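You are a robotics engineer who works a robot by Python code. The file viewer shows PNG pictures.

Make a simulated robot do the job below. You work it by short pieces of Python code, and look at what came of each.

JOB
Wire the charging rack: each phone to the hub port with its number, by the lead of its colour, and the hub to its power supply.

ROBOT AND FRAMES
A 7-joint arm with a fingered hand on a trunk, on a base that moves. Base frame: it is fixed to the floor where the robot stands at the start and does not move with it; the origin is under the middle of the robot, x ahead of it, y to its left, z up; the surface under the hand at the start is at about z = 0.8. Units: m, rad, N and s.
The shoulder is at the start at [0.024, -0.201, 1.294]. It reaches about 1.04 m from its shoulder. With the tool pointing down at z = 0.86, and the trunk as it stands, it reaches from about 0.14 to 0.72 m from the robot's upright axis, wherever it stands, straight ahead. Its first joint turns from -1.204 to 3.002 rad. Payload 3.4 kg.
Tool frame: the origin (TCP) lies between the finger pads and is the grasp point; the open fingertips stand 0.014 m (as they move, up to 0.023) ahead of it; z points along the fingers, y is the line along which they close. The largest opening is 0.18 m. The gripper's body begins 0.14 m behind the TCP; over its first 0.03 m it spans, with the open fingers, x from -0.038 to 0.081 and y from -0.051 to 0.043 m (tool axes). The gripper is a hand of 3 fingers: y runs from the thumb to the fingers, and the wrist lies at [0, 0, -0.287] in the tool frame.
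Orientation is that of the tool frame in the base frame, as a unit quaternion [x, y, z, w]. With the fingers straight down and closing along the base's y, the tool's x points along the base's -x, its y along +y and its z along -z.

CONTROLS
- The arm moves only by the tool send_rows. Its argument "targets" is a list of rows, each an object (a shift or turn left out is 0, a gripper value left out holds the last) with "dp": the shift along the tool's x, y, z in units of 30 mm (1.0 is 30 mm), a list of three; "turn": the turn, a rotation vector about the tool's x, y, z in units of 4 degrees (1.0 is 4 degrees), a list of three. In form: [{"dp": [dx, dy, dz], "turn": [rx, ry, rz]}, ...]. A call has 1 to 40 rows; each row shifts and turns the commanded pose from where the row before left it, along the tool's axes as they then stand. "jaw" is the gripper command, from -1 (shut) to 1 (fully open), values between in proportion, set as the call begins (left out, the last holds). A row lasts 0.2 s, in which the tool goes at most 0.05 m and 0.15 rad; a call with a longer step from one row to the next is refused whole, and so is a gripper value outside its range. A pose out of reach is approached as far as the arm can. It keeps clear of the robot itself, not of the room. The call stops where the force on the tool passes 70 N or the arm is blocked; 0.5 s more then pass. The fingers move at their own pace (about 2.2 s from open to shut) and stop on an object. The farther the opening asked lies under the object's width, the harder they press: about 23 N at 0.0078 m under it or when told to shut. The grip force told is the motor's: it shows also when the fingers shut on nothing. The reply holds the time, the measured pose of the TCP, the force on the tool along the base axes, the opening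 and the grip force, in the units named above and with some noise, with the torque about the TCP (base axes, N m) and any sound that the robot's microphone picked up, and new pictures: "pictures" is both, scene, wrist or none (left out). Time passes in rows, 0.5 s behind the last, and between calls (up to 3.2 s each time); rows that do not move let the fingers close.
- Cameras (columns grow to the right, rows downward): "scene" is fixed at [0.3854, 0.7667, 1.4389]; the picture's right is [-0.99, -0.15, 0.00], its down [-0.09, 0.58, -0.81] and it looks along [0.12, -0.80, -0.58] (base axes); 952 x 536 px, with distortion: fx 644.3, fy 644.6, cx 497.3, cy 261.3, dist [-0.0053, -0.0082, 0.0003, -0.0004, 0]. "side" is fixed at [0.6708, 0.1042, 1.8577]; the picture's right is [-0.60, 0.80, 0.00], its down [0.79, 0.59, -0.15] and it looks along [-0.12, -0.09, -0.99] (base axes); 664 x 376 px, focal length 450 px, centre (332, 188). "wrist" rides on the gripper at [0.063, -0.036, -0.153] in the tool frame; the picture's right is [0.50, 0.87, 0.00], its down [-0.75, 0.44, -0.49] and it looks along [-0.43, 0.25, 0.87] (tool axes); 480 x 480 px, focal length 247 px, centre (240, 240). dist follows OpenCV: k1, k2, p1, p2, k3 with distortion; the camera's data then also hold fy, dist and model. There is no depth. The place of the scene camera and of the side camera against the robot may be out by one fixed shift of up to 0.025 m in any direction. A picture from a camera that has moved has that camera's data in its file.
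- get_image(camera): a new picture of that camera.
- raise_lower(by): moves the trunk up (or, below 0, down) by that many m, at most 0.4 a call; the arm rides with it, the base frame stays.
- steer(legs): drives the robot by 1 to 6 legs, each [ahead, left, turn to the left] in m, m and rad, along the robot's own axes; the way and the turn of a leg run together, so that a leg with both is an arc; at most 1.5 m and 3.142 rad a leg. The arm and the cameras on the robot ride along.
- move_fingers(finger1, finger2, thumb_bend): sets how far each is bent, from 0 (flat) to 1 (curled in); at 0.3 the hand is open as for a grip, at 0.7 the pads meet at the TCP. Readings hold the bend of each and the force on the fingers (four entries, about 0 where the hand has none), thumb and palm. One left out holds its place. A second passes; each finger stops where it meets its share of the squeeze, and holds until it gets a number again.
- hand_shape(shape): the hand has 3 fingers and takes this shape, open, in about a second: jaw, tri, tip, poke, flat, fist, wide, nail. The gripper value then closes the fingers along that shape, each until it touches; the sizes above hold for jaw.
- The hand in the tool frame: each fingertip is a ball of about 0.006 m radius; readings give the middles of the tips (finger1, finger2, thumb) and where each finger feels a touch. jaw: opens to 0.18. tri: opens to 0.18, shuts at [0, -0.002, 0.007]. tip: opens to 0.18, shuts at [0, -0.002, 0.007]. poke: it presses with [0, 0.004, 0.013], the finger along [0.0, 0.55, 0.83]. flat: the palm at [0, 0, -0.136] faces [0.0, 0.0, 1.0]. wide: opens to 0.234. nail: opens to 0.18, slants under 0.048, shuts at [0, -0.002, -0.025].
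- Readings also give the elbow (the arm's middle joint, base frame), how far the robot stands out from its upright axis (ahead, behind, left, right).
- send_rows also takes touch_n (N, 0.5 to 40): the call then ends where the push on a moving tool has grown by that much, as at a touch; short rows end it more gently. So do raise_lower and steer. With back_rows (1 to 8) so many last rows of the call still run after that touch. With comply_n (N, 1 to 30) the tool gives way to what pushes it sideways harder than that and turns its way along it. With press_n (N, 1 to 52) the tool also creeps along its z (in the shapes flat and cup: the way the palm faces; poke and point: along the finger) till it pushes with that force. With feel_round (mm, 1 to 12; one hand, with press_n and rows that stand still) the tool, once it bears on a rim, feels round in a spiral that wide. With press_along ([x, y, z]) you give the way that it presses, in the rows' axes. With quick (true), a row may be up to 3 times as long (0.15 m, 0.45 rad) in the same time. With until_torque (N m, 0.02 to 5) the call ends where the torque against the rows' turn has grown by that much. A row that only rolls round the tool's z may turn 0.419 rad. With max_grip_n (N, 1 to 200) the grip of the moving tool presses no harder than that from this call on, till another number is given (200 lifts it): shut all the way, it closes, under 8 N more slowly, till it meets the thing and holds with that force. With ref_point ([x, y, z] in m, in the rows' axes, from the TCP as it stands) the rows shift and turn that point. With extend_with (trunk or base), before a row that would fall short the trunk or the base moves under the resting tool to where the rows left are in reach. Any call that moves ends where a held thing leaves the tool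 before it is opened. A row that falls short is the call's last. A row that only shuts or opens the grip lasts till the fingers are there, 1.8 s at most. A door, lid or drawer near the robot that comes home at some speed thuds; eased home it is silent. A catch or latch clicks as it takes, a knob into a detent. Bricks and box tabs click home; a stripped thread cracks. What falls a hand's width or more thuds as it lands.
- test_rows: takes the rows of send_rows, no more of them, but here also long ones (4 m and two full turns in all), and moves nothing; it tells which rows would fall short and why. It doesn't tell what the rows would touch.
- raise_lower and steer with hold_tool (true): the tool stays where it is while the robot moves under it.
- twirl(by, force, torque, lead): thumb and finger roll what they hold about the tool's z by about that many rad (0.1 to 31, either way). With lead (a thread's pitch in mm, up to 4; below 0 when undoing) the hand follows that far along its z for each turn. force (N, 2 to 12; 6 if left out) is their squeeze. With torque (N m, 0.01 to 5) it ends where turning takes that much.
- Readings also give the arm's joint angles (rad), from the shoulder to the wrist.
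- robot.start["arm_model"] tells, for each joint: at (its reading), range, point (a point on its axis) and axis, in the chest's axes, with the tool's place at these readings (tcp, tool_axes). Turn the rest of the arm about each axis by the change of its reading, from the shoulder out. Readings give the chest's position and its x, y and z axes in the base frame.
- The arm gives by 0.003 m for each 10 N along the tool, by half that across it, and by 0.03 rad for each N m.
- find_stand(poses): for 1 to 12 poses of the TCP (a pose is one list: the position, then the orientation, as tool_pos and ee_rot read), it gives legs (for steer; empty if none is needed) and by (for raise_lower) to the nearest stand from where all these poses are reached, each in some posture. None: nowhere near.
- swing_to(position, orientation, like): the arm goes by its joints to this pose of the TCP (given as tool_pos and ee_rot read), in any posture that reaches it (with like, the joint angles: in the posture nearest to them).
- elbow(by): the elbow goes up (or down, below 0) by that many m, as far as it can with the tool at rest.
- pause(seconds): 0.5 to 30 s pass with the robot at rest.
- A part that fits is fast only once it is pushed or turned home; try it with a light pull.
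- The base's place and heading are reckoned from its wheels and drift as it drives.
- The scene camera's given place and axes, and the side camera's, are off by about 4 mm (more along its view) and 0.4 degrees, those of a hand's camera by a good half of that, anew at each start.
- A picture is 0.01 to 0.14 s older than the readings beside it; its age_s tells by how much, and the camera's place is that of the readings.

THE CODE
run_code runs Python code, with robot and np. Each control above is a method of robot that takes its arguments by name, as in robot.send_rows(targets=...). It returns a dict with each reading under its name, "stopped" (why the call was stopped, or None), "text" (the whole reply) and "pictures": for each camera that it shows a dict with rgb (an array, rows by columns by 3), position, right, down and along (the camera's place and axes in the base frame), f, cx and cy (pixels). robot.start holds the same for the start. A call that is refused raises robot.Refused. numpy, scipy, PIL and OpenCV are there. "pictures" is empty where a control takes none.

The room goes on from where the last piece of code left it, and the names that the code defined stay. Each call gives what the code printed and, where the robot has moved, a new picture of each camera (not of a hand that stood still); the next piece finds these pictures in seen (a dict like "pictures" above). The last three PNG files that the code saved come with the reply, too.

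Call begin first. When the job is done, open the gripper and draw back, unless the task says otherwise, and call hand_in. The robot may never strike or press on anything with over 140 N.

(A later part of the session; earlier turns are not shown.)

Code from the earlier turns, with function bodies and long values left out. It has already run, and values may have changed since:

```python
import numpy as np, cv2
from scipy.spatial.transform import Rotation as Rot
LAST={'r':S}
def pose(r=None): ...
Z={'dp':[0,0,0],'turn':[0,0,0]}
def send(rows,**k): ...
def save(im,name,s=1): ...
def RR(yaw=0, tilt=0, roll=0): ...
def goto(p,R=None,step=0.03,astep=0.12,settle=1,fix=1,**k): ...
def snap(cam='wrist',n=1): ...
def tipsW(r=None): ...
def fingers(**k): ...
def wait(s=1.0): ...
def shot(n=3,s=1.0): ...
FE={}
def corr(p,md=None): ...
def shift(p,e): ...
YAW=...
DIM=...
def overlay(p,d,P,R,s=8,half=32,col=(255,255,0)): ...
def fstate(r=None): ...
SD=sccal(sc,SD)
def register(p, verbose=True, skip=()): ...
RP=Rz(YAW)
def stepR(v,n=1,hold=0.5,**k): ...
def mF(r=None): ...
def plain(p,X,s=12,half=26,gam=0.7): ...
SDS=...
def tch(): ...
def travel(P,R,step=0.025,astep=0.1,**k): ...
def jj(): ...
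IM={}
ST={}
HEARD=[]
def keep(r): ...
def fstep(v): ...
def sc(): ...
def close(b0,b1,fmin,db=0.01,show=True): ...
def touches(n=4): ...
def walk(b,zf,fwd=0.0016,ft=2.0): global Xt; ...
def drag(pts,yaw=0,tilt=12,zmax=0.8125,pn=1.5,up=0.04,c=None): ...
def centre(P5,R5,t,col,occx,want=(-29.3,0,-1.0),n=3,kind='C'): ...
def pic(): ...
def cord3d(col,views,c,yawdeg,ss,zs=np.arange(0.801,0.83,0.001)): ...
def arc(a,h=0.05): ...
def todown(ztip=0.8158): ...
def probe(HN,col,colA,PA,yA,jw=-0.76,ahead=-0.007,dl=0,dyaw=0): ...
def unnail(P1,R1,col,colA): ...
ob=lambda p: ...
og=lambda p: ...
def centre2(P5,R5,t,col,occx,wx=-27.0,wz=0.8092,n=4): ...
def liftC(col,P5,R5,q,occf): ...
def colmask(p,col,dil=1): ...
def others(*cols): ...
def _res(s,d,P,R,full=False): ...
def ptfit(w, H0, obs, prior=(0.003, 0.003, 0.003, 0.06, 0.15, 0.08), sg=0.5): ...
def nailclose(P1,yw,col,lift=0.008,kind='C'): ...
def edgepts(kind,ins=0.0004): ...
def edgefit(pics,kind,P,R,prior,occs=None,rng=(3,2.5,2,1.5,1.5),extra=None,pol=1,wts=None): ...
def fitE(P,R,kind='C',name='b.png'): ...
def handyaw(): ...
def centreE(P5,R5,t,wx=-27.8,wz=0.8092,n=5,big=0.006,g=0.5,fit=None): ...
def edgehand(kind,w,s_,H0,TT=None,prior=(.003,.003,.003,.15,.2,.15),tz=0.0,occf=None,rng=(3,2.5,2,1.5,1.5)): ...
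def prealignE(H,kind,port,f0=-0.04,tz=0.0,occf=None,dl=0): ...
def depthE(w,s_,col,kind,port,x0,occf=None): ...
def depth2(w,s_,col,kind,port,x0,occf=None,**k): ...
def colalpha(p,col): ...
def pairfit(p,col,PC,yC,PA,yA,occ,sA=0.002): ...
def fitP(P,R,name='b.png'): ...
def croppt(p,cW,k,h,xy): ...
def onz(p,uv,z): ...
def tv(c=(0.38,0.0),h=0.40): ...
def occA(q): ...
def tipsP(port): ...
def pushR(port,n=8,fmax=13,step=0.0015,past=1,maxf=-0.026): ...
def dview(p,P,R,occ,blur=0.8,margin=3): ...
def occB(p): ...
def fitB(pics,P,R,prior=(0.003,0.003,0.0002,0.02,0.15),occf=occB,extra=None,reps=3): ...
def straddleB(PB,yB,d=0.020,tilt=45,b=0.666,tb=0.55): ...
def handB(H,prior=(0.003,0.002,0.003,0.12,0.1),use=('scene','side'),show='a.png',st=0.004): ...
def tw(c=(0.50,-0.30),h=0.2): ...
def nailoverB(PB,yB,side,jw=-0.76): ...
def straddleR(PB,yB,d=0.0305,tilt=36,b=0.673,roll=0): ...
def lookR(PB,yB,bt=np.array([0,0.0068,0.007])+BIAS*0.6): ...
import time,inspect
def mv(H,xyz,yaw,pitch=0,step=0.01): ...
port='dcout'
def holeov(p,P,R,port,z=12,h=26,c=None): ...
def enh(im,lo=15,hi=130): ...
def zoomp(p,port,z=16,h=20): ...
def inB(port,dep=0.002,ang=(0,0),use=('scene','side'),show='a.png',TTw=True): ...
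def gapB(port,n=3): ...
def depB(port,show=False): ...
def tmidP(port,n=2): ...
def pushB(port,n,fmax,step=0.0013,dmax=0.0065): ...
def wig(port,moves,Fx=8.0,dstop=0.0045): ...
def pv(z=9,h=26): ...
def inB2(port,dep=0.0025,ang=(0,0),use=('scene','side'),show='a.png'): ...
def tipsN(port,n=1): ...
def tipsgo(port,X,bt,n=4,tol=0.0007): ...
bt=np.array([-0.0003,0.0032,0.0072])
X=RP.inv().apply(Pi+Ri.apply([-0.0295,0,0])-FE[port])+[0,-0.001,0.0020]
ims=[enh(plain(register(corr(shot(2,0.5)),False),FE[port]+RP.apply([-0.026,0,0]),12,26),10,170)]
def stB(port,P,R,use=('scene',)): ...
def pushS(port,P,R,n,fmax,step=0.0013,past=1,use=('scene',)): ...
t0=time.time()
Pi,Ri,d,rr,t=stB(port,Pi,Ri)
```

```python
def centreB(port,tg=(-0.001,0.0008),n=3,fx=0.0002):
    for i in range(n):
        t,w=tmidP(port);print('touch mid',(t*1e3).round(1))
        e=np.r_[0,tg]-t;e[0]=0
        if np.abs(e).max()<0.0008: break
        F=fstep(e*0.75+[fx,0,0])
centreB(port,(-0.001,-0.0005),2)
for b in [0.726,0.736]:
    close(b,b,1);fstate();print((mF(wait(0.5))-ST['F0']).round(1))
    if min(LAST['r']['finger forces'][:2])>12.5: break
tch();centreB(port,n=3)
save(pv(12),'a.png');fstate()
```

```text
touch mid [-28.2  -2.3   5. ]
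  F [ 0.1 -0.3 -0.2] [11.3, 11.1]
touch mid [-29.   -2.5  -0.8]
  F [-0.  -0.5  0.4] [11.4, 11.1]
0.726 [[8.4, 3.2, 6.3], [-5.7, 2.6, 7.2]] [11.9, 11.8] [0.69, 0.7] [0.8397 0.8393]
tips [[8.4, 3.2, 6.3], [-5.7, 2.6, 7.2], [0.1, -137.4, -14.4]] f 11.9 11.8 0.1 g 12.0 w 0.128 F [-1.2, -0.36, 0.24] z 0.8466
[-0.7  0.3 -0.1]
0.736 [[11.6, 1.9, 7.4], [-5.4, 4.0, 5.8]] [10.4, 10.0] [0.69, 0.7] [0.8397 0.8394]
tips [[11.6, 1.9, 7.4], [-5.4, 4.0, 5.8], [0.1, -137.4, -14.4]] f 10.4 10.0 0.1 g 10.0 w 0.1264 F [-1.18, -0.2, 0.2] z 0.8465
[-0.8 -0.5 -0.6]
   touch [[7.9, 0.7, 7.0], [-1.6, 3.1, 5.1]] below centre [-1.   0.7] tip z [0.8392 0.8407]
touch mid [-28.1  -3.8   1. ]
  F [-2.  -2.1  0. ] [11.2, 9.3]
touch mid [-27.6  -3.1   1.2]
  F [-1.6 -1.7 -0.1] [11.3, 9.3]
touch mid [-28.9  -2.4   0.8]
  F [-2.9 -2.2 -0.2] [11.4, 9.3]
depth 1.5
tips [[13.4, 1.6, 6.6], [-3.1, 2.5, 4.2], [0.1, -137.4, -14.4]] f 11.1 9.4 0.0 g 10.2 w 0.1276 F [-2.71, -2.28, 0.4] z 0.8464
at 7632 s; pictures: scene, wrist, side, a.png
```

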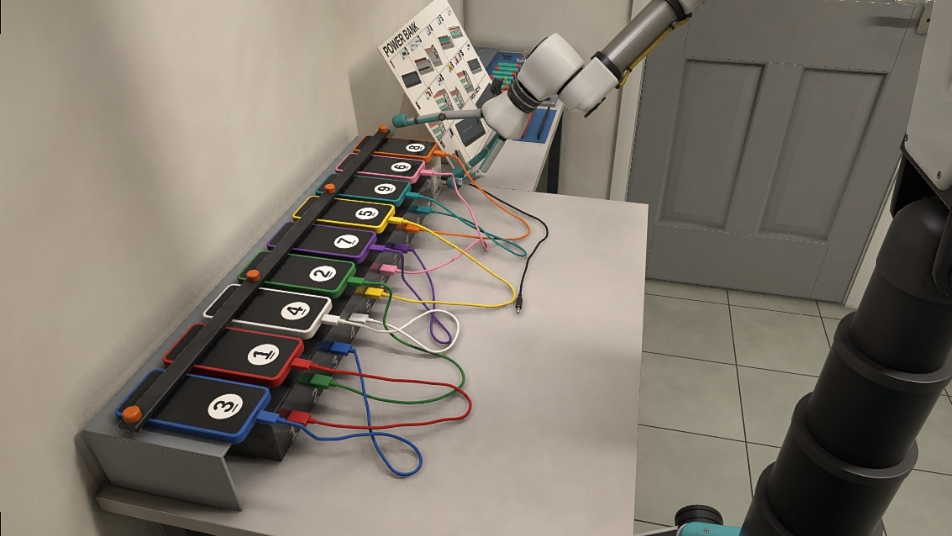

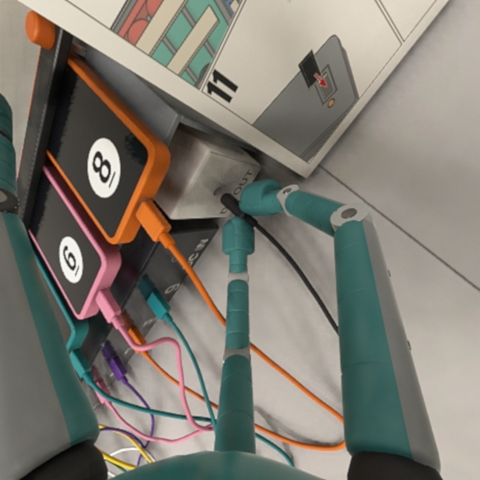

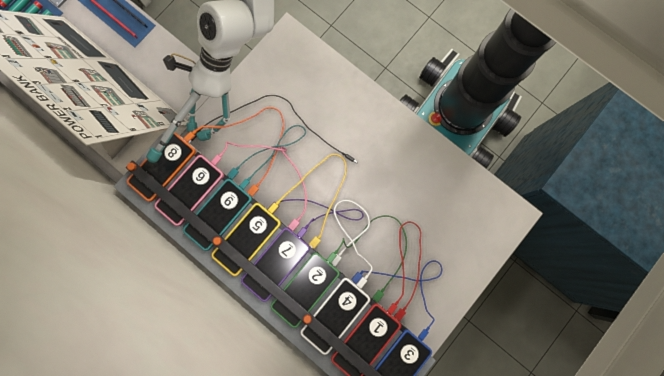

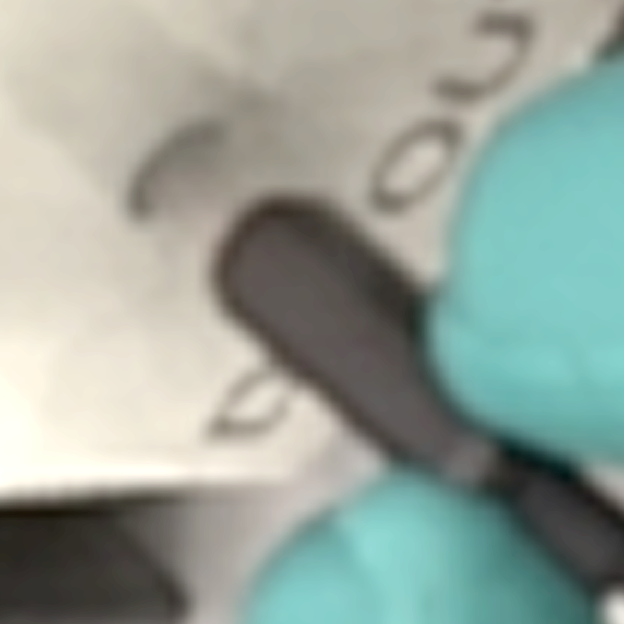

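```python
def wiggle(Fx,n=32,rad=0.0012,roll=5,per=8,per2=16):
    P,R=pose();T=np.array(LAST['r']['fingertips'])[:2].mean(0);ax=RP.apply([1,0,0]);c=P+R.apply(T);rows=[];Pp,Rp=P,R
    for k in range(1,n+1):
        a=2*np.pi*k/per;env=min(1,k/3,(n-k)/3)
        dR=Rot.from_rotvec(ax*np.radians(roll)*np.sin(2*np.pi*k/per2));Rk=dR*R;Pk=c+RP.apply([0,np.cos(a),np.sin(a)])*rad*env+dR.apply(P-c)
        rows.append({'dp':(Rp.inv().apply(Pk-Pp)/0.03).tolist(),'turn':((Rp.inv()*Rk).as_rotvec()/np.radians(4)).tolist()});Pp,Rp=Pk,Rk
    r=keep(robot.send_rows(targets=rows,press_n=Fx,press_along=R.inv().apply(ax).tolist()));print('wiggle',r['stopped'],'moved',(RP.inv().apply(pose()[0]-P)*1e3).round(1));return r
def state(port):
    F=mF(wait(0.5))-ST['F0'];w,d=depB(port);Pt,Rt=w['tool'];t=RP.inv().apply(Pt+Rt.apply(touches(1).mean(0))-FE[port]);print('F',F.round(1),'ff',LAST['r']['finger forces'][:2],'depth',round(d*1e3,1),'touch',(t*1e3).round(1),HEARD[ST['n0']:])
    return F,d,t,enh(plain(w,FE[port]+RP.apply([-0.014,0,0]),12,26),10,170)
t0=time.time()
F=fstep(np.array([0.001,-0.002,0.0003]))
for i in range(4):
    F=RP.inv().apply(F);F=fstep(np.array([0.0018,np.clip(0.0005*F[1],-0.001,0.001),0.0003+np.clip(0.0004*F[2],-0.0006,0.0006)]))
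    if F[0]<-6: break
F,d,t,i1=state(port)
wiggle(8.5,16);F,d,t,i2=state(port)
save(np.hstack([i1,i2]),'a.png');print(time.time()-t0)
```

```text
F [-3.3 -1.7 -0.3] [11.2, 9.9]
  F [-5.  -0.6  0.1] [11.1, 10.6]
  F [-6.7 -0.9  0.1] [11.1, 10.8]
F [-6.5 -0.8  0.3] ff [11.3, 10.7] depth 1.7 touch [-27.8  -5.6   0.5] []
wiggle None moved [ 3.7 -1.3 -0.5]
F [-7.9 -0.8  0.4] ff [10.8, 10.8] depth 1.7 touch [-24.8  -7.4  -0.4] []
25.21131157875061
at 7642 s; pictures: scene, wrist, side, a.png
```

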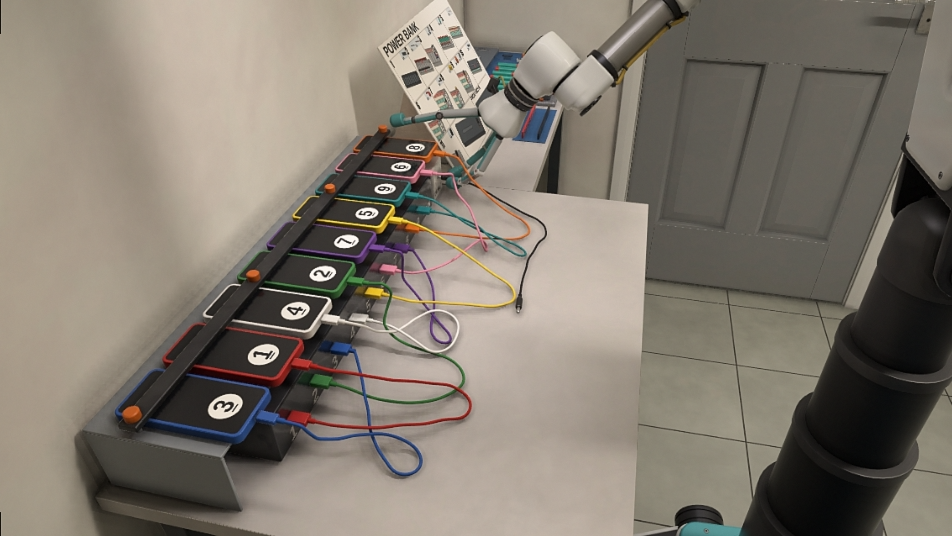

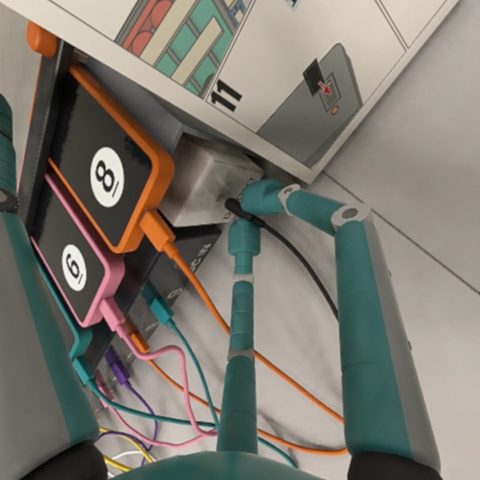

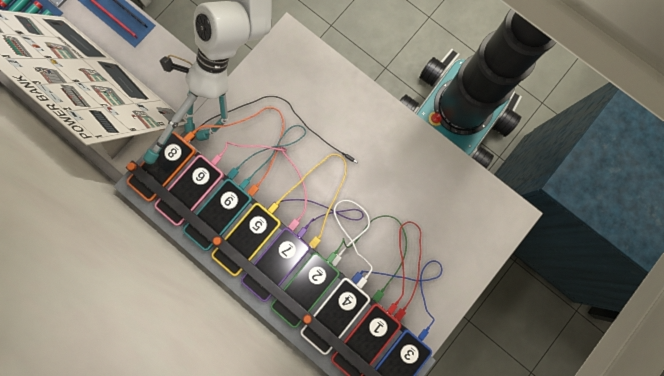

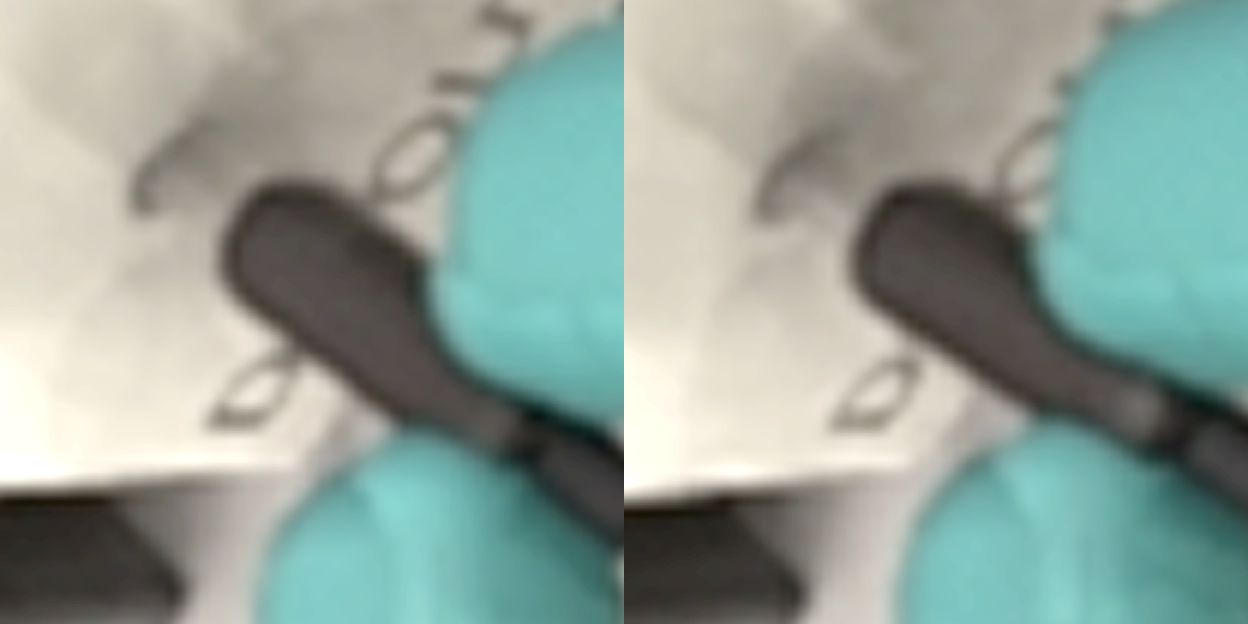

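```python
t0=time.time()
F=fstep(np.array([-0.0005,0.003,0.0005]));F=fstep(np.array([-0.0015,0.0025,0]));F=fstep(np.array([-0.003,0.0005,-0.001]))
send([Z],max_grip_n=24);fingers(finger1=0.69,finger2=0.69);fstate();fingers(finger1=0.672,finger2=0.672);fstate()
t,w=tipsN(port);print((t*1e3).round(1));e=np.array([-0.040,-0.001,-0.001])-t.mean(0);stepR(e,n=4,hold=0)
Pi,Ri,d,rr,t=stB(port,FE[port]+RP.apply([-0.0068,0,0]),RP)
save(np.hstack([overlay(IM['st'][0],DIM['B'],Pi,Ri,10,32),overlay(IM['st'][1],DIM['B'],Pi,Ri,20,16)]),'a.png'); print(time.time()-t0)
```

```text
F [-6.8 -2.9 -0.3] [11.6, 9.5]
  F [-5.6 -2.8  0.1] [12.2, 9.1]
  F [-3.6 -2.8 -0.2] [11.7, 9.0]
STOPPED: stopped in row 1: the held thing left the tool; the commanded pose is now the measured one
tips [[6.7, 3.7, 6.9], [-8.1, 4.5, 8.2], [0.1, -137.4, -14.4]] f 0.2 0.1 0.0 g 0.3 w 0.1294 F [-0.08, -1.7, 1.02] z 0.8458
tips [[10.9, 6.1, 7.6], [-10.9, 6.4, 6.6], [0.1, -137.4, -14.4]] f 0.0 0.0 0.0 g 0.1 w 0.1312 F [-0.11, 0.03, -0.3] z 0.8457
[[-26.1  -8.8  -2.9]
 [-28.1  13.   -2.5]]
    depth -2.2 rear [-35.1   0.7  -2.6] tips/plug [[-27.2, -14.9, 1.4], [-29.7, 6.8, 2.0]]
34.401864528656006
at 7652 s; pictures: scene, wrist, side, a.png
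```

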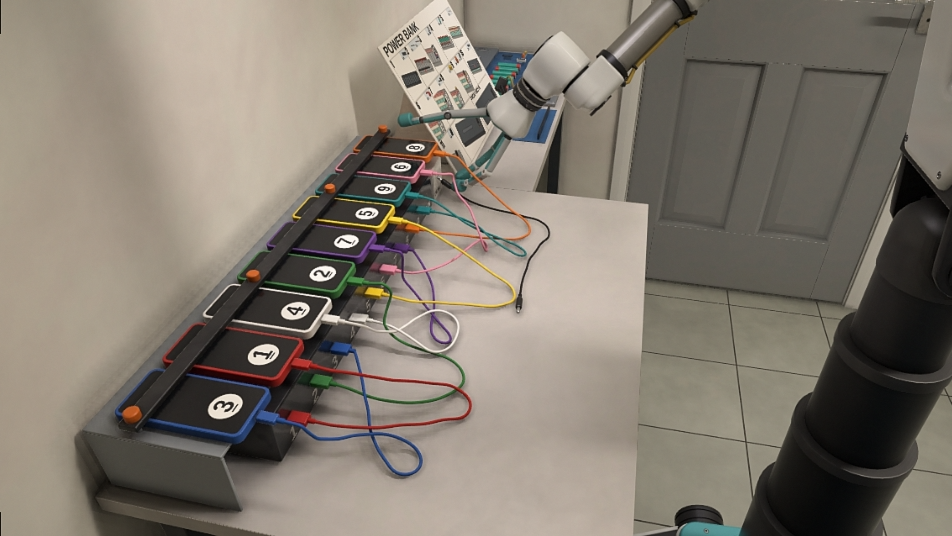

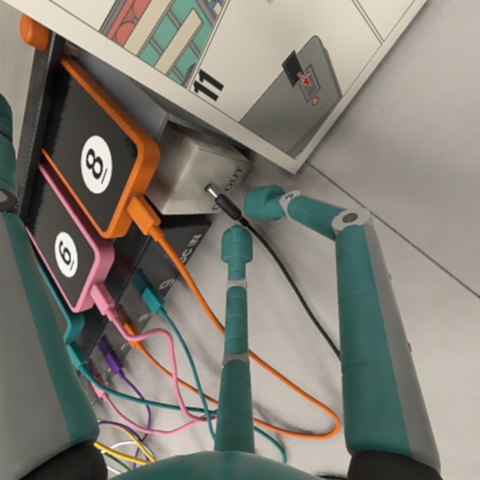

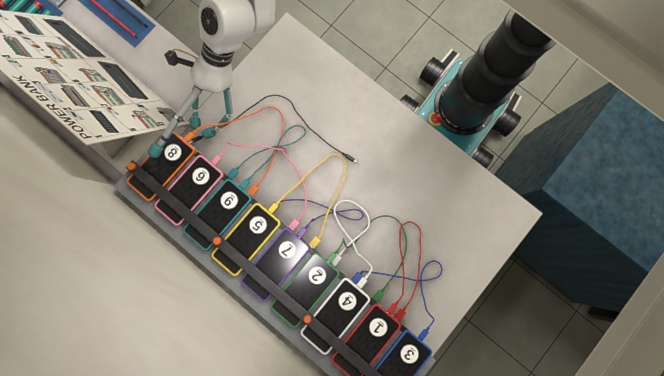

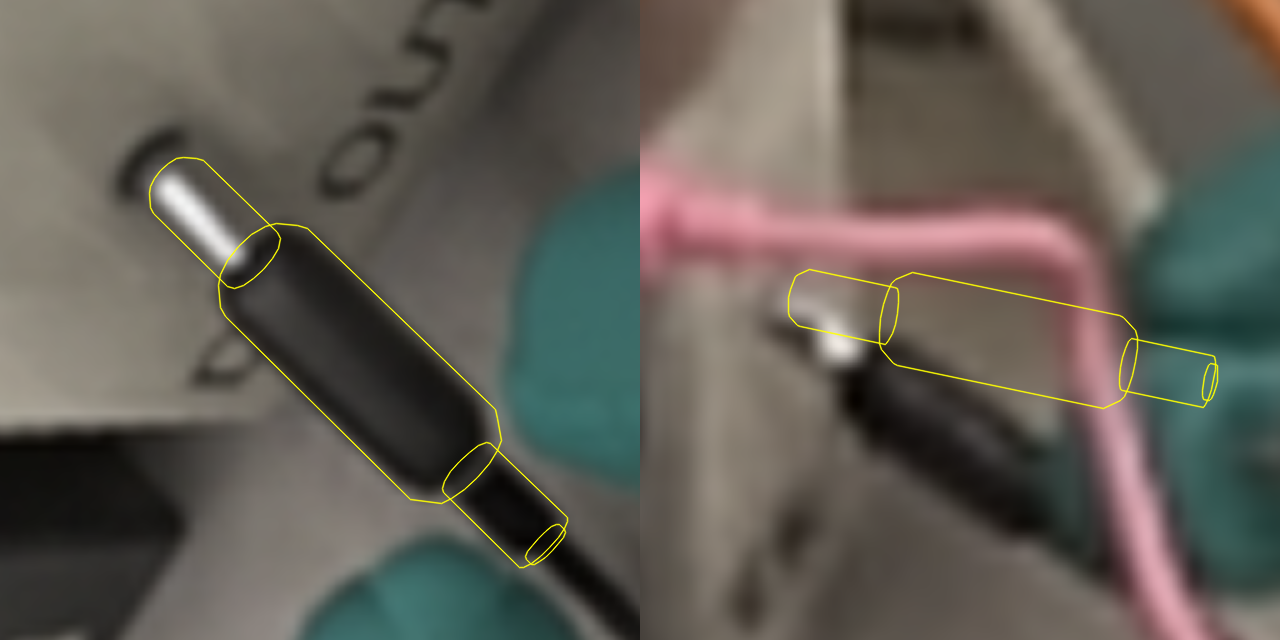

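```python
w,s_=IM['st'];sd=shift(snap('side',3),SDS)
R=RP*Rot.from_euler('ZY',[-14,-24],degrees=True);P=FE[port]+RP.apply([0.001,0,0])-R.apply([0.0095,0,0])
def extra(P,R):
    o=RP.inv().apply(P+R.apply([0.0085,0,0])-FE[port]);return np.r_[15*o[1]/0.0005,15*o[2]/0.0005]
Pi,Ri=fitB([w,s_],P,R,prior=(0.002,0.002,0.002,0.15,0.15),extra=extra,reps=4)
print((RP.inv().apply(Pi+Ri.apply([0.0095,0,0])-FE[port])*1e3).round(1),(RP.inv().apply(Pi+Ri.apply([-0.0235,0,0])-FE[port])*1e3).round(1))
save(np.hstack([overlay(w,DIM['B'],Pi,Ri,10,32),overlay(s_,DIM['B'],Pi,Ri,20,16),overlay(sd,DIM['B'],Pi,Ri,20,16)]),'a.png')
```

```text
B [ 0.6598 -0.313   0.8344] yaw,pitch [-16.4 -29.5] +- [0.13 0.16 0.21] [0.8 0.6] rms 4.4
[-0.2  0.1  0.1] [-28.2   6.7 -16.2]
at 7652 s; pictures: a.png
```

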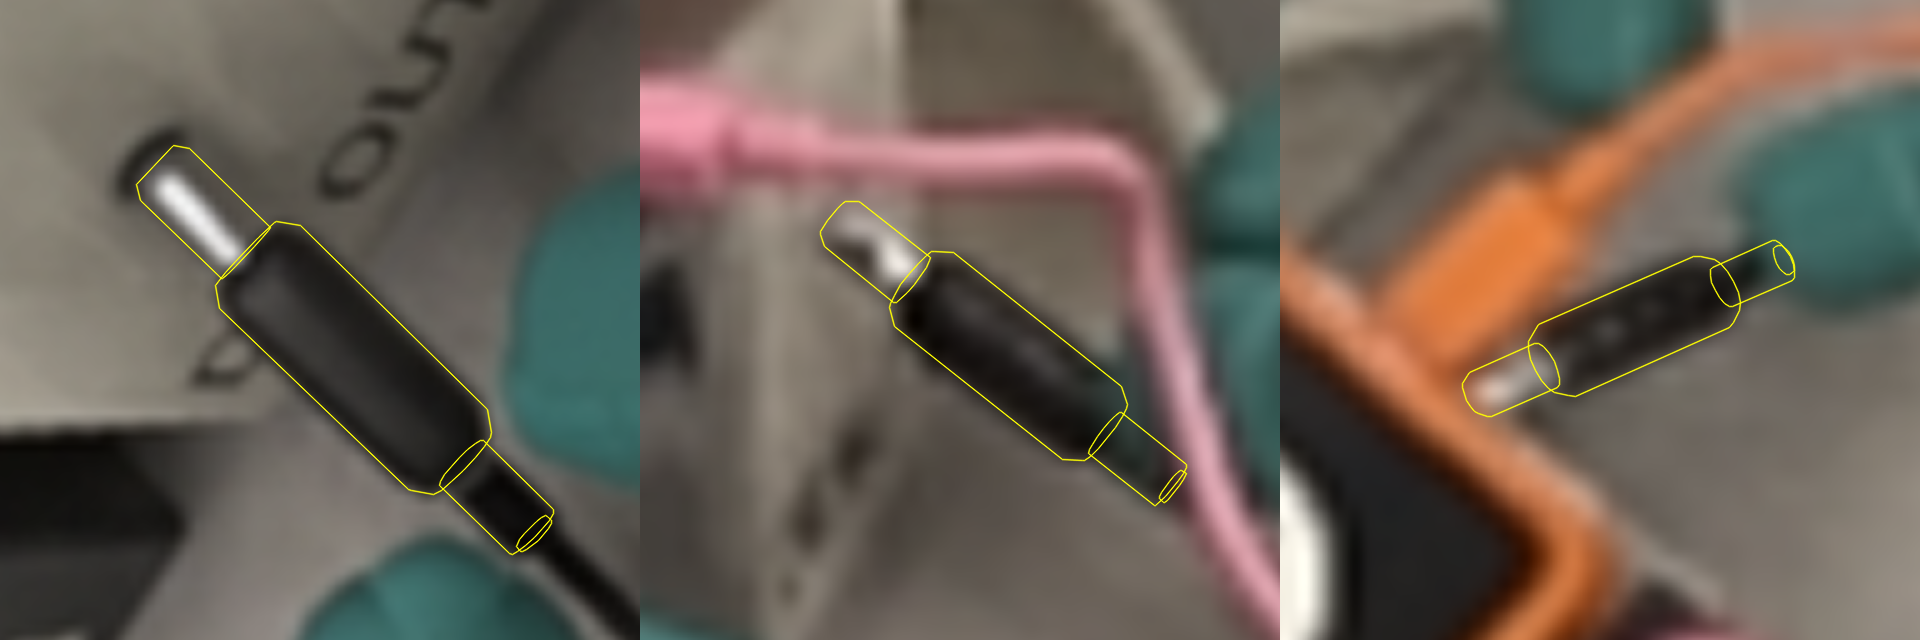

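```python
t0=time.time()
fingers(finger1=0.662,finger2=0.662)
yw=Ri.as_euler('ZYX',degrees=True)[0];Rh=RR(yw,58,-90);bt2=np.array([-0.0003,0.0048,0.0075])
Xw=Pi+Ri.apply([-0.0185,0,0.0018])+RP.apply([0,-0.001,0])
w=register(corr(shot(1,0.5)),False);off=w['tool'][0]-pose()[0];print('reg off',(off*1e3).round(1))
A=Xw+Ri.apply([-0.014,0,0.020])
r=travel(A-Rh.apply(bt2)-off,Rh,step=0.005,astep=0.05,touch_n=2.5);print(r['stopped'])
r=goto(Xw+Ri.apply([-0.004,0,0.002])-Rh.apply(bt2)-off,Rh,fix=0,step=0.003,touch_n=1.5);print(r['stopped'],tipsW().round(4))
w=tipsgo(port,RP.inv().apply(Xw-FE[port]),bt2,n=3,tol=0.0008);print((RP.inv().apply(Xw-FE[port])*1e3).round(1))
s_=shift(snap('scene',2),SD);save(np.hstack([overlay(w,DIM['B'],Pi,Ri,10,32),overlay(s_,DIM['B'],Pi,Ri,20,16)]),'a.png');jj();print(time.time()-t0)
```

```text
reg off [0. 0. 0.]
None
None [[ 0.632  -0.3196  0.824 ]
 [ 0.6399 -0.2928  0.8248]
 [ 0.6923 -0.3229  0.9591]]
no rack features
  mid [-30.7   7.9 -11.9]
no rack features
  mid [-25.    4.2 -11. ]
no rack features
  mid [-25.1   4.1 -11.1]
[-24.8   4.9 -12.1]
q [0.44, 1.09, -1.3, 1.52, -0.53, -0.7, -1.04] elbow [0.14, -0.37, 1.2]
22.439085006713867
at 7660 s; pictures: scene, wrist, side, a.png
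```

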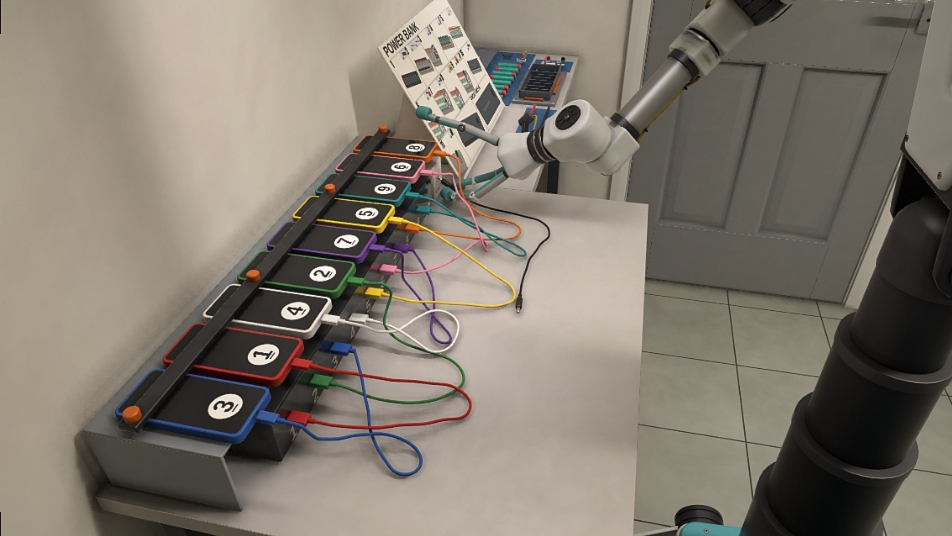

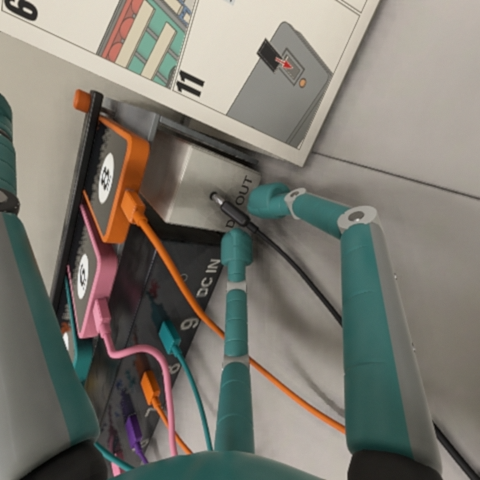

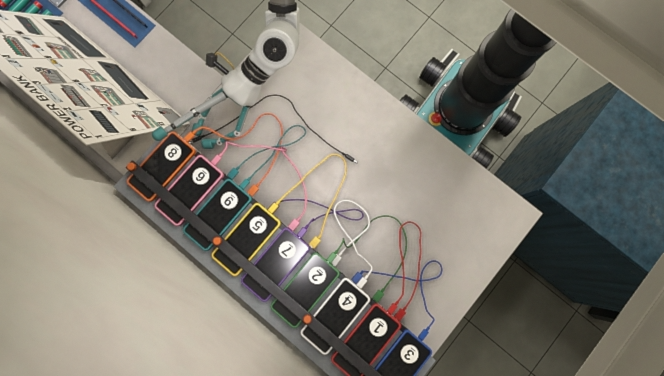

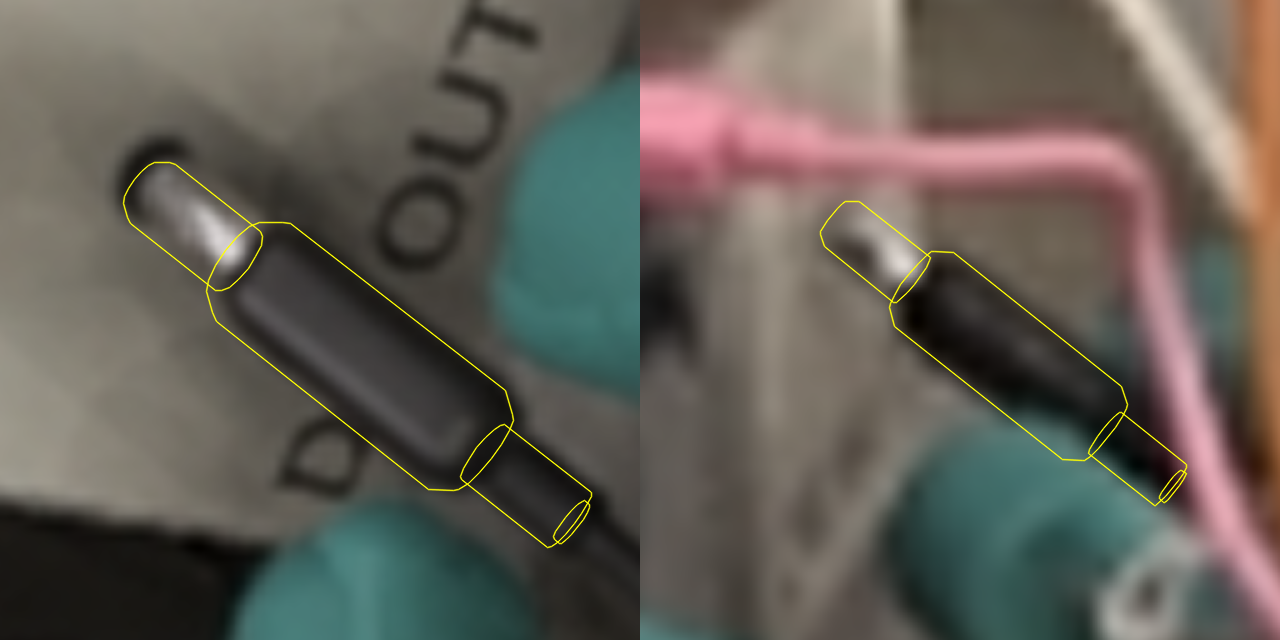

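```python
ST['F0']=mF(wait(0.5))
ok=close(0.676,0.691,1.6,db=0.0075);tch();print((mF()-ST['F0']).round(1))
w=corr(shot(2,0.5));s_=shift(snap('scene',2),SD);save(np.hstack([overlay(w,DIM['B'],Pi,Ri,10,32),overlay(s_,DIM['B'],Pi,Ri,20,16)]),'a.png')
```

```text
0.676 [[11.8, 7.2, 7.6], [-10.5, 7.3, 7.5]] [0.0, 0.0] [0.67, 0.67] [0.8257 0.8258]
0.683 [[9.5, 5.4, 6.3], [-9.9, 4.5, 6.2]] [2.9, 3.0] [0.68, 0.68] [0.8277 0.8286]
   touch [[5.0, 4.1, 6.1], [-5.2, 4.8, 6.7]] below centre [-1.2  0.5] tip z [0.8278 0.8286]
[-1.4 -0.   0.1]
at 7665 s; pictures: scene, wrist, side, a.png
```

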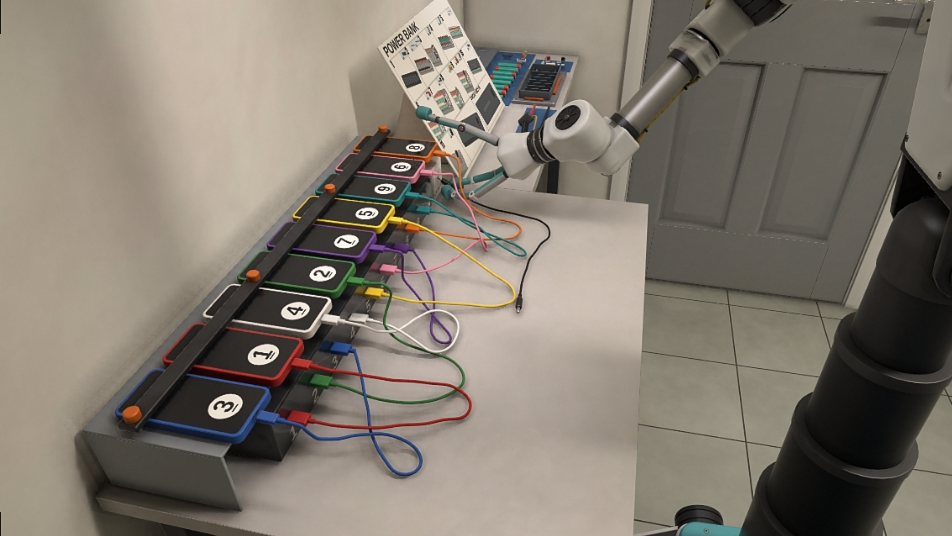

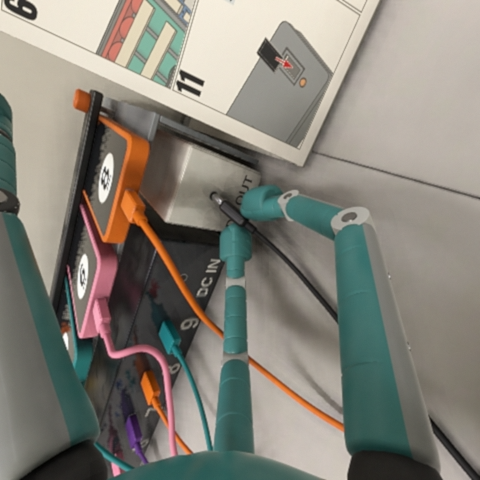

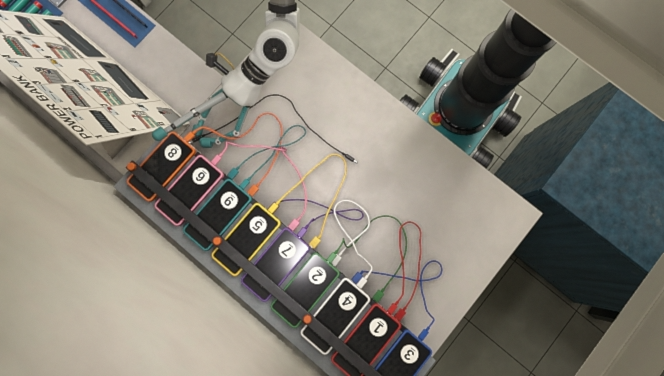

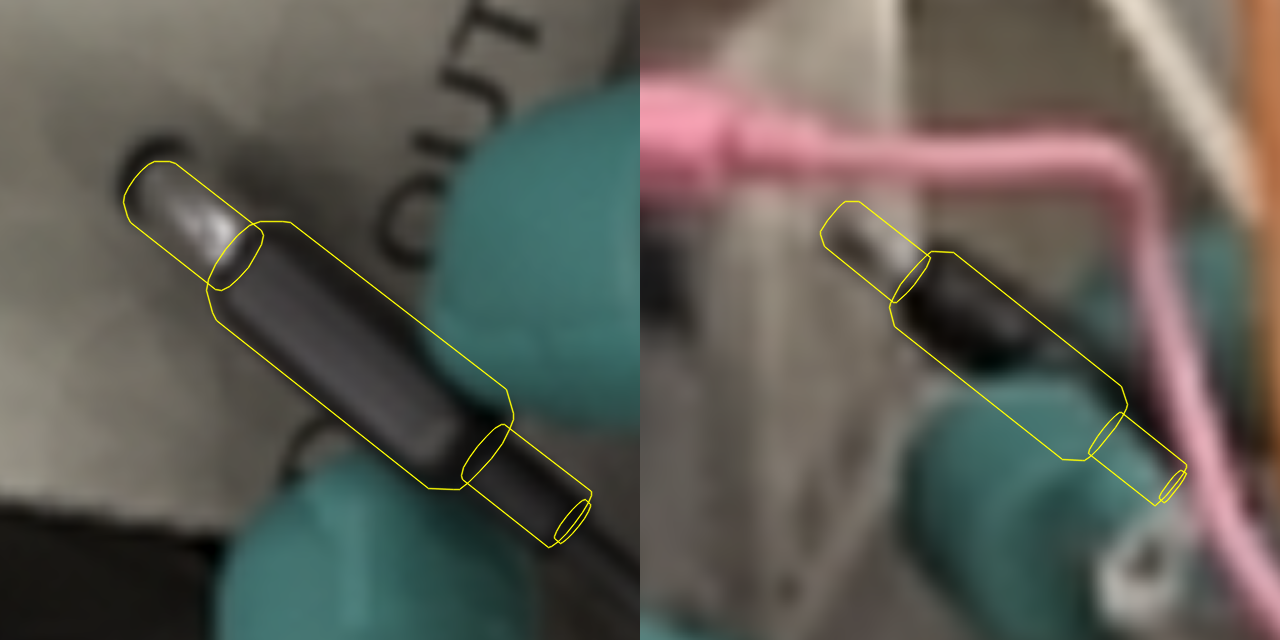

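```python
t0=time.time()
def arcB(port,t0_,t1_,R1,bt,n=10,**k):
    # tips go from t0_ to t1_ (port frame) on an arc round the hole, hand turns to R1
    P,R=pose();c0=P+R.apply(bt);rv=(R1*R.inv()).as_rotvec();rows=[];Pp,Rp=P,R
    for i in range(1,n+1):
        s=i/n;v=t0_*(1-s)+t1_*s;v*=(np.linalg.norm(t0_)*(1-s)+np.linalg.norm(t1_)*s)/np.linalg.norm(v)
        Rk=Rot.from_rotvec(rv*s)*R;Pk=c0+RP.apply(v-t0_)-Rk.apply(bt)
        rows.append({'dp':(Rp.inv().apply(Pk-Pp)/0.03).tolist(),'turn':((Rp.inv()*Rk).as_rotvec()/np.radians(4)).tolist()});Pp,Rp=Pk,Rk
    return keep(robot.send_rows(targets=rows,**k))
t,w=tmidP(port,1);print((t*1e3).round(1));L=np.linalg.norm(t)
bt3=np.array([0,0.0045,0.0064])
r=arcB(port,t,np.array([-L+0.0005,-0.001,0.0005]),RR(np.degrees(YAW),40,-90),bt3,n=14);print(r['stopped'])
F,d,t,i1=state(port);s_=shift(snap('scene',2),SD);save(np.hstack([i1,plain(s_,FE[port]+RP.apply([-0.014,0,0]),12,26)]),'a.png');fstate();print(time.time()-t0)
```

```text
no rack features
[-25.2   4.4 -10.2]
None
F [-0.6 -0.3  0.2] ff [3.1, 2.7] depth -1.1 touch [-28.6   3.1  -0.4] []
tips [[9.5, 5.4, 6.3], [-8.7, 3.8, 6.6], [0.1, -137.4, -14.4]] f 3.1 2.7 0.0 g 2.9 w 0.1301 F [-0.76, -0.23, -0.46] z 0.8463
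17.467523097991943
at 7671 s; pictures: scene, wrist, side, a.png
```

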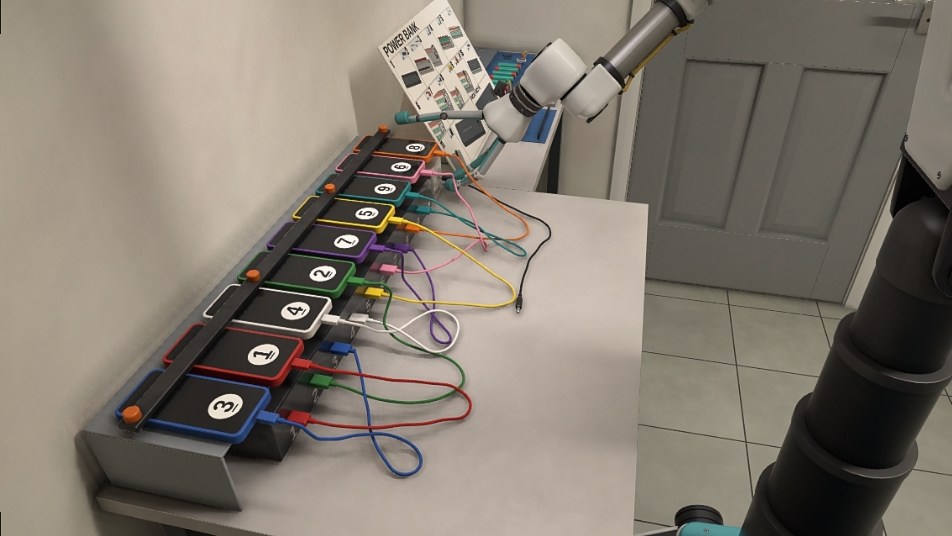

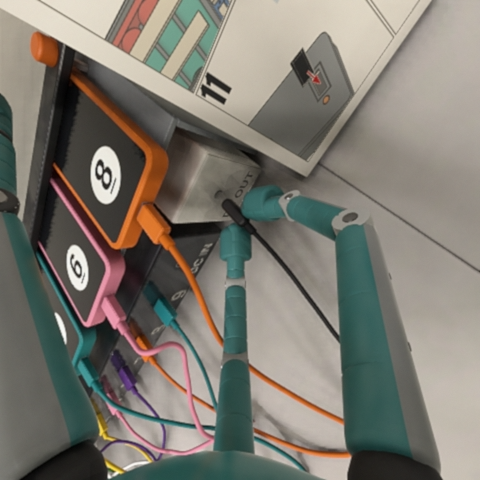

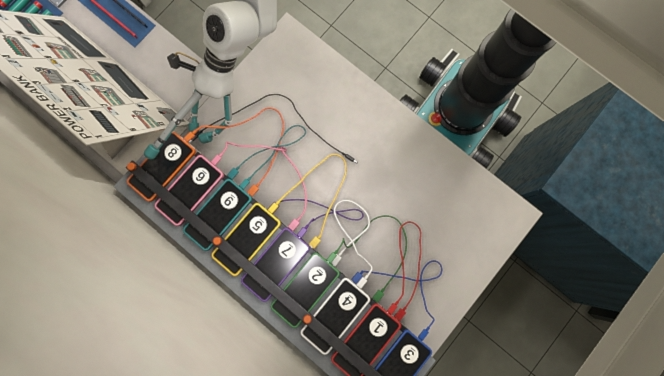

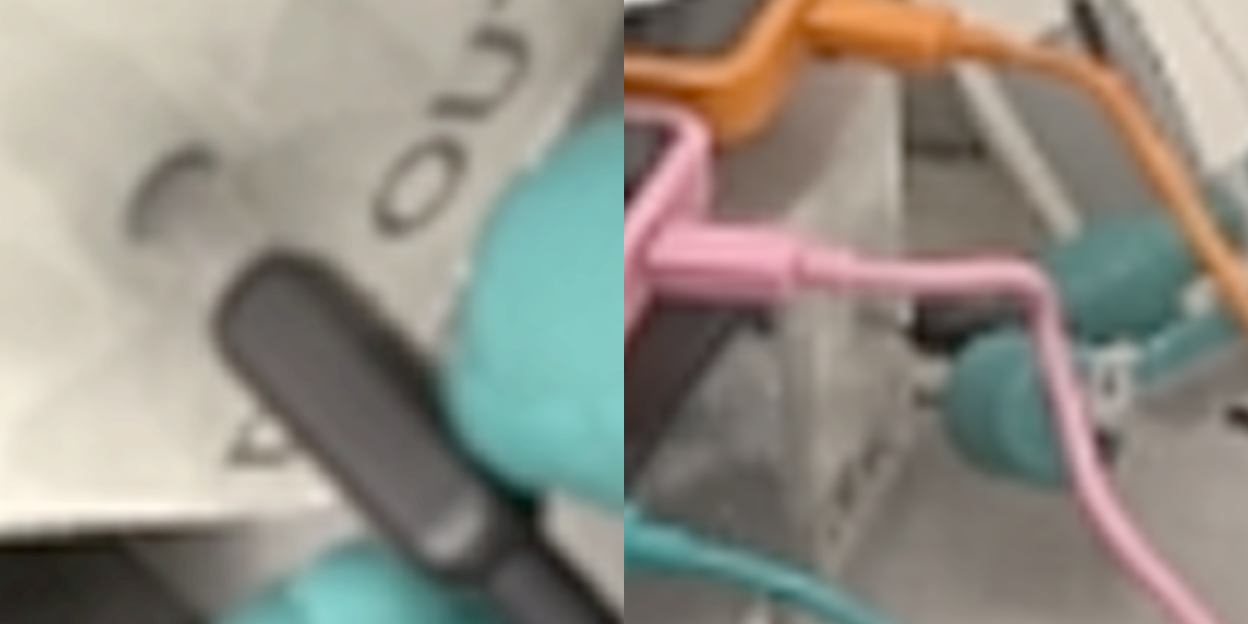

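```python
t0=time.time()
F=fstep(np.array([0.0004,-0.002,0]));F=fstep(np.array([0.0002,-0.0015,-0.0006]))
close(0.692,0.692,1);close(0.703,0.703,1);fstate()
centreB(port,n=2,fx=0.0005)
for i in range(5):
    F=fstep(np.array([0.0014,0,0.0003]))
    if F[0]<-0.72*min(LAST['r']['finger forces'][:2]): break
F,d,t,i1=state(port); s_=shift(snap('scene',2),SD); save(np.hstack([i1,plain(s_,FE[port]+RP.apply([-0.014,0,0]),12,26)]),'a.png'); fstate(); print(time.time()-t0)
```

```text
F [-1.3  0.2 -0.3] [2.9, 2.9]
  F [-2.   0.3 -0.3] [3.0, 3.2]
0.692 [[5.8, 2.9, 6.9], [-5.6, 2.6, 8.6]] [3.5, 3.8] [0.7, 0.7] [0.8374 0.8363]
0.703 [[5.7, 3.7, 7.8], [-6.4, 3.8, 7.5]] [2.8, 2.8] [0.69, 0.69] [0.836  0.8362]
tips [[5.7, 3.7, 7.8], [-6.4, 3.8, 7.5], [0.1, -137.4, -14.4]] f 2.8 2.8 0.1 g 2.8 w 0.1293 F [0.4, 0.0, -0.12] z 0.8444
touch mid [-24.1  -1.2  -3.2]
  F [-1.4 -0.1 -0. ] [2.7, 3.2]
touch mid [-24.2  -3.3  -0.8]
  F [-1.2 -0.5  0.1] [3.0, 3.0]
  F [-2.  -0.1 -0.2] [3.0, 3.1]
  F [-2.5  0.  -0.1] [3.0, 3.2]
F [-3.2 -0.2  0.1] ff [2.9, 3.2] depth -0.5 touch [-23.   -1.9   1.1] []
tips [[6.7, 5.2, 8.7], [-5.8, 5.6, 8.3], [0.1, -137.4, -14.4]] f 2.9 3.2 0.0 g 3.4 w 0.1304 F [-3.04, 0.1, -0.64] z 0.8499
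34.62373447418213
at 7684 s; pictures: scene, wrist, side, a.png
```

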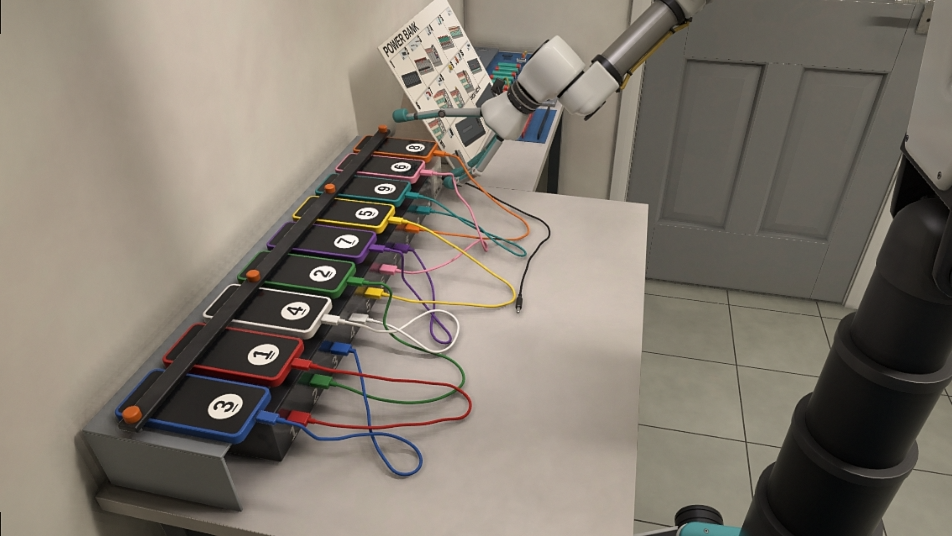

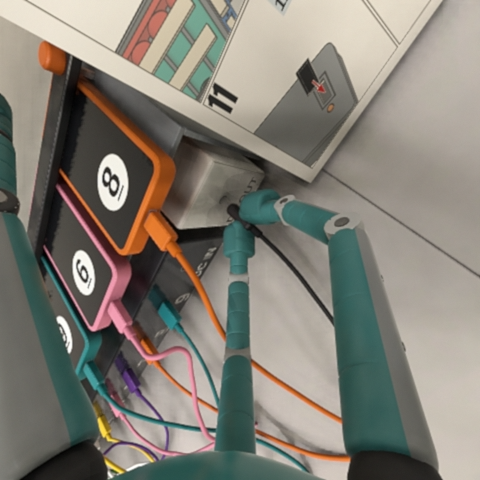

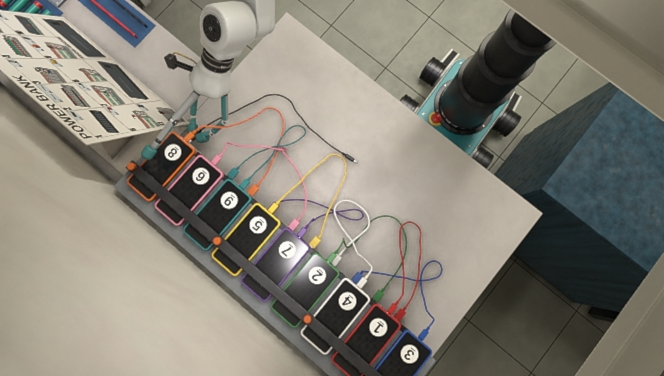

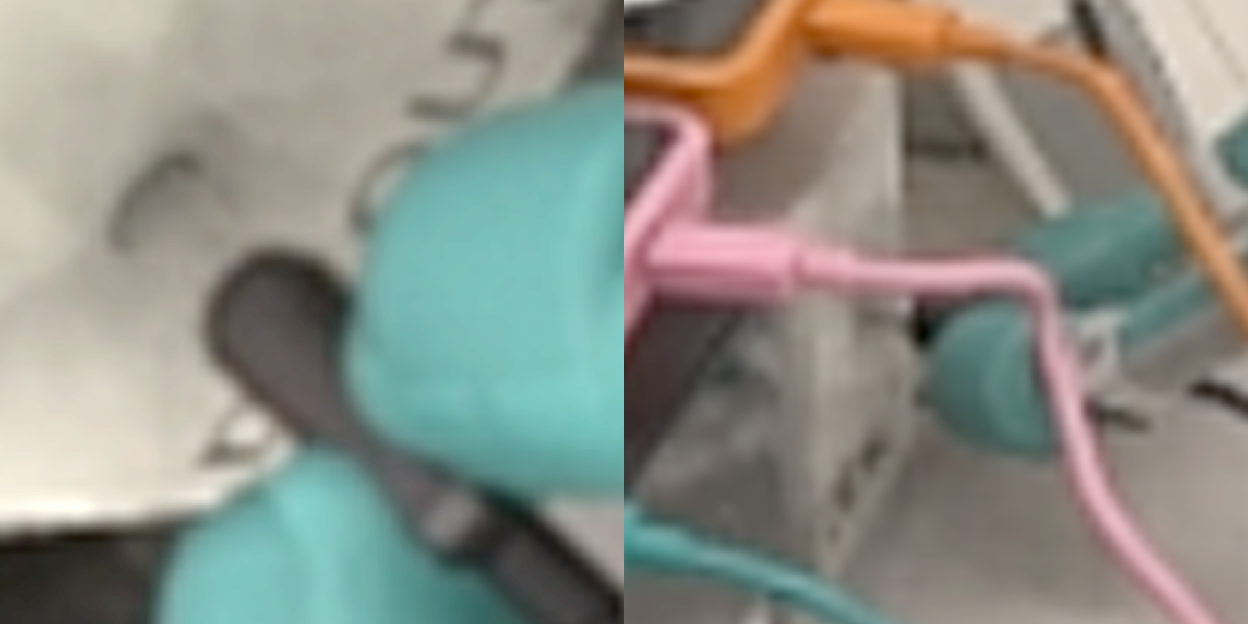

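```python
tch();Pi,Ri,d,rr,t=stB(port,FE[port]+RP.apply([-0.0088,0,0]),RP)
save(np.hstack([overlay(IM['st'][0],DIM['B'],Pi,Ri,10,32),overlay(IM['st'][1],DIM['B'],Pi,Ri,20,16)]),'a.png')
```

```text
touch [[4.8, 5.3, 7.7], [-5.2, 6.1, 8.8]] below centre [-0.7  0.7] tip z [0.8399 0.84  ]
    depth 1.0 rear [-32.    2.3  -0.9] tips/plug [[-13.9, -9.9, 1.5], [-15.1, 2.5, 1.6]]
at 7686 s; pictures: scene, wrist, side, a.png
```

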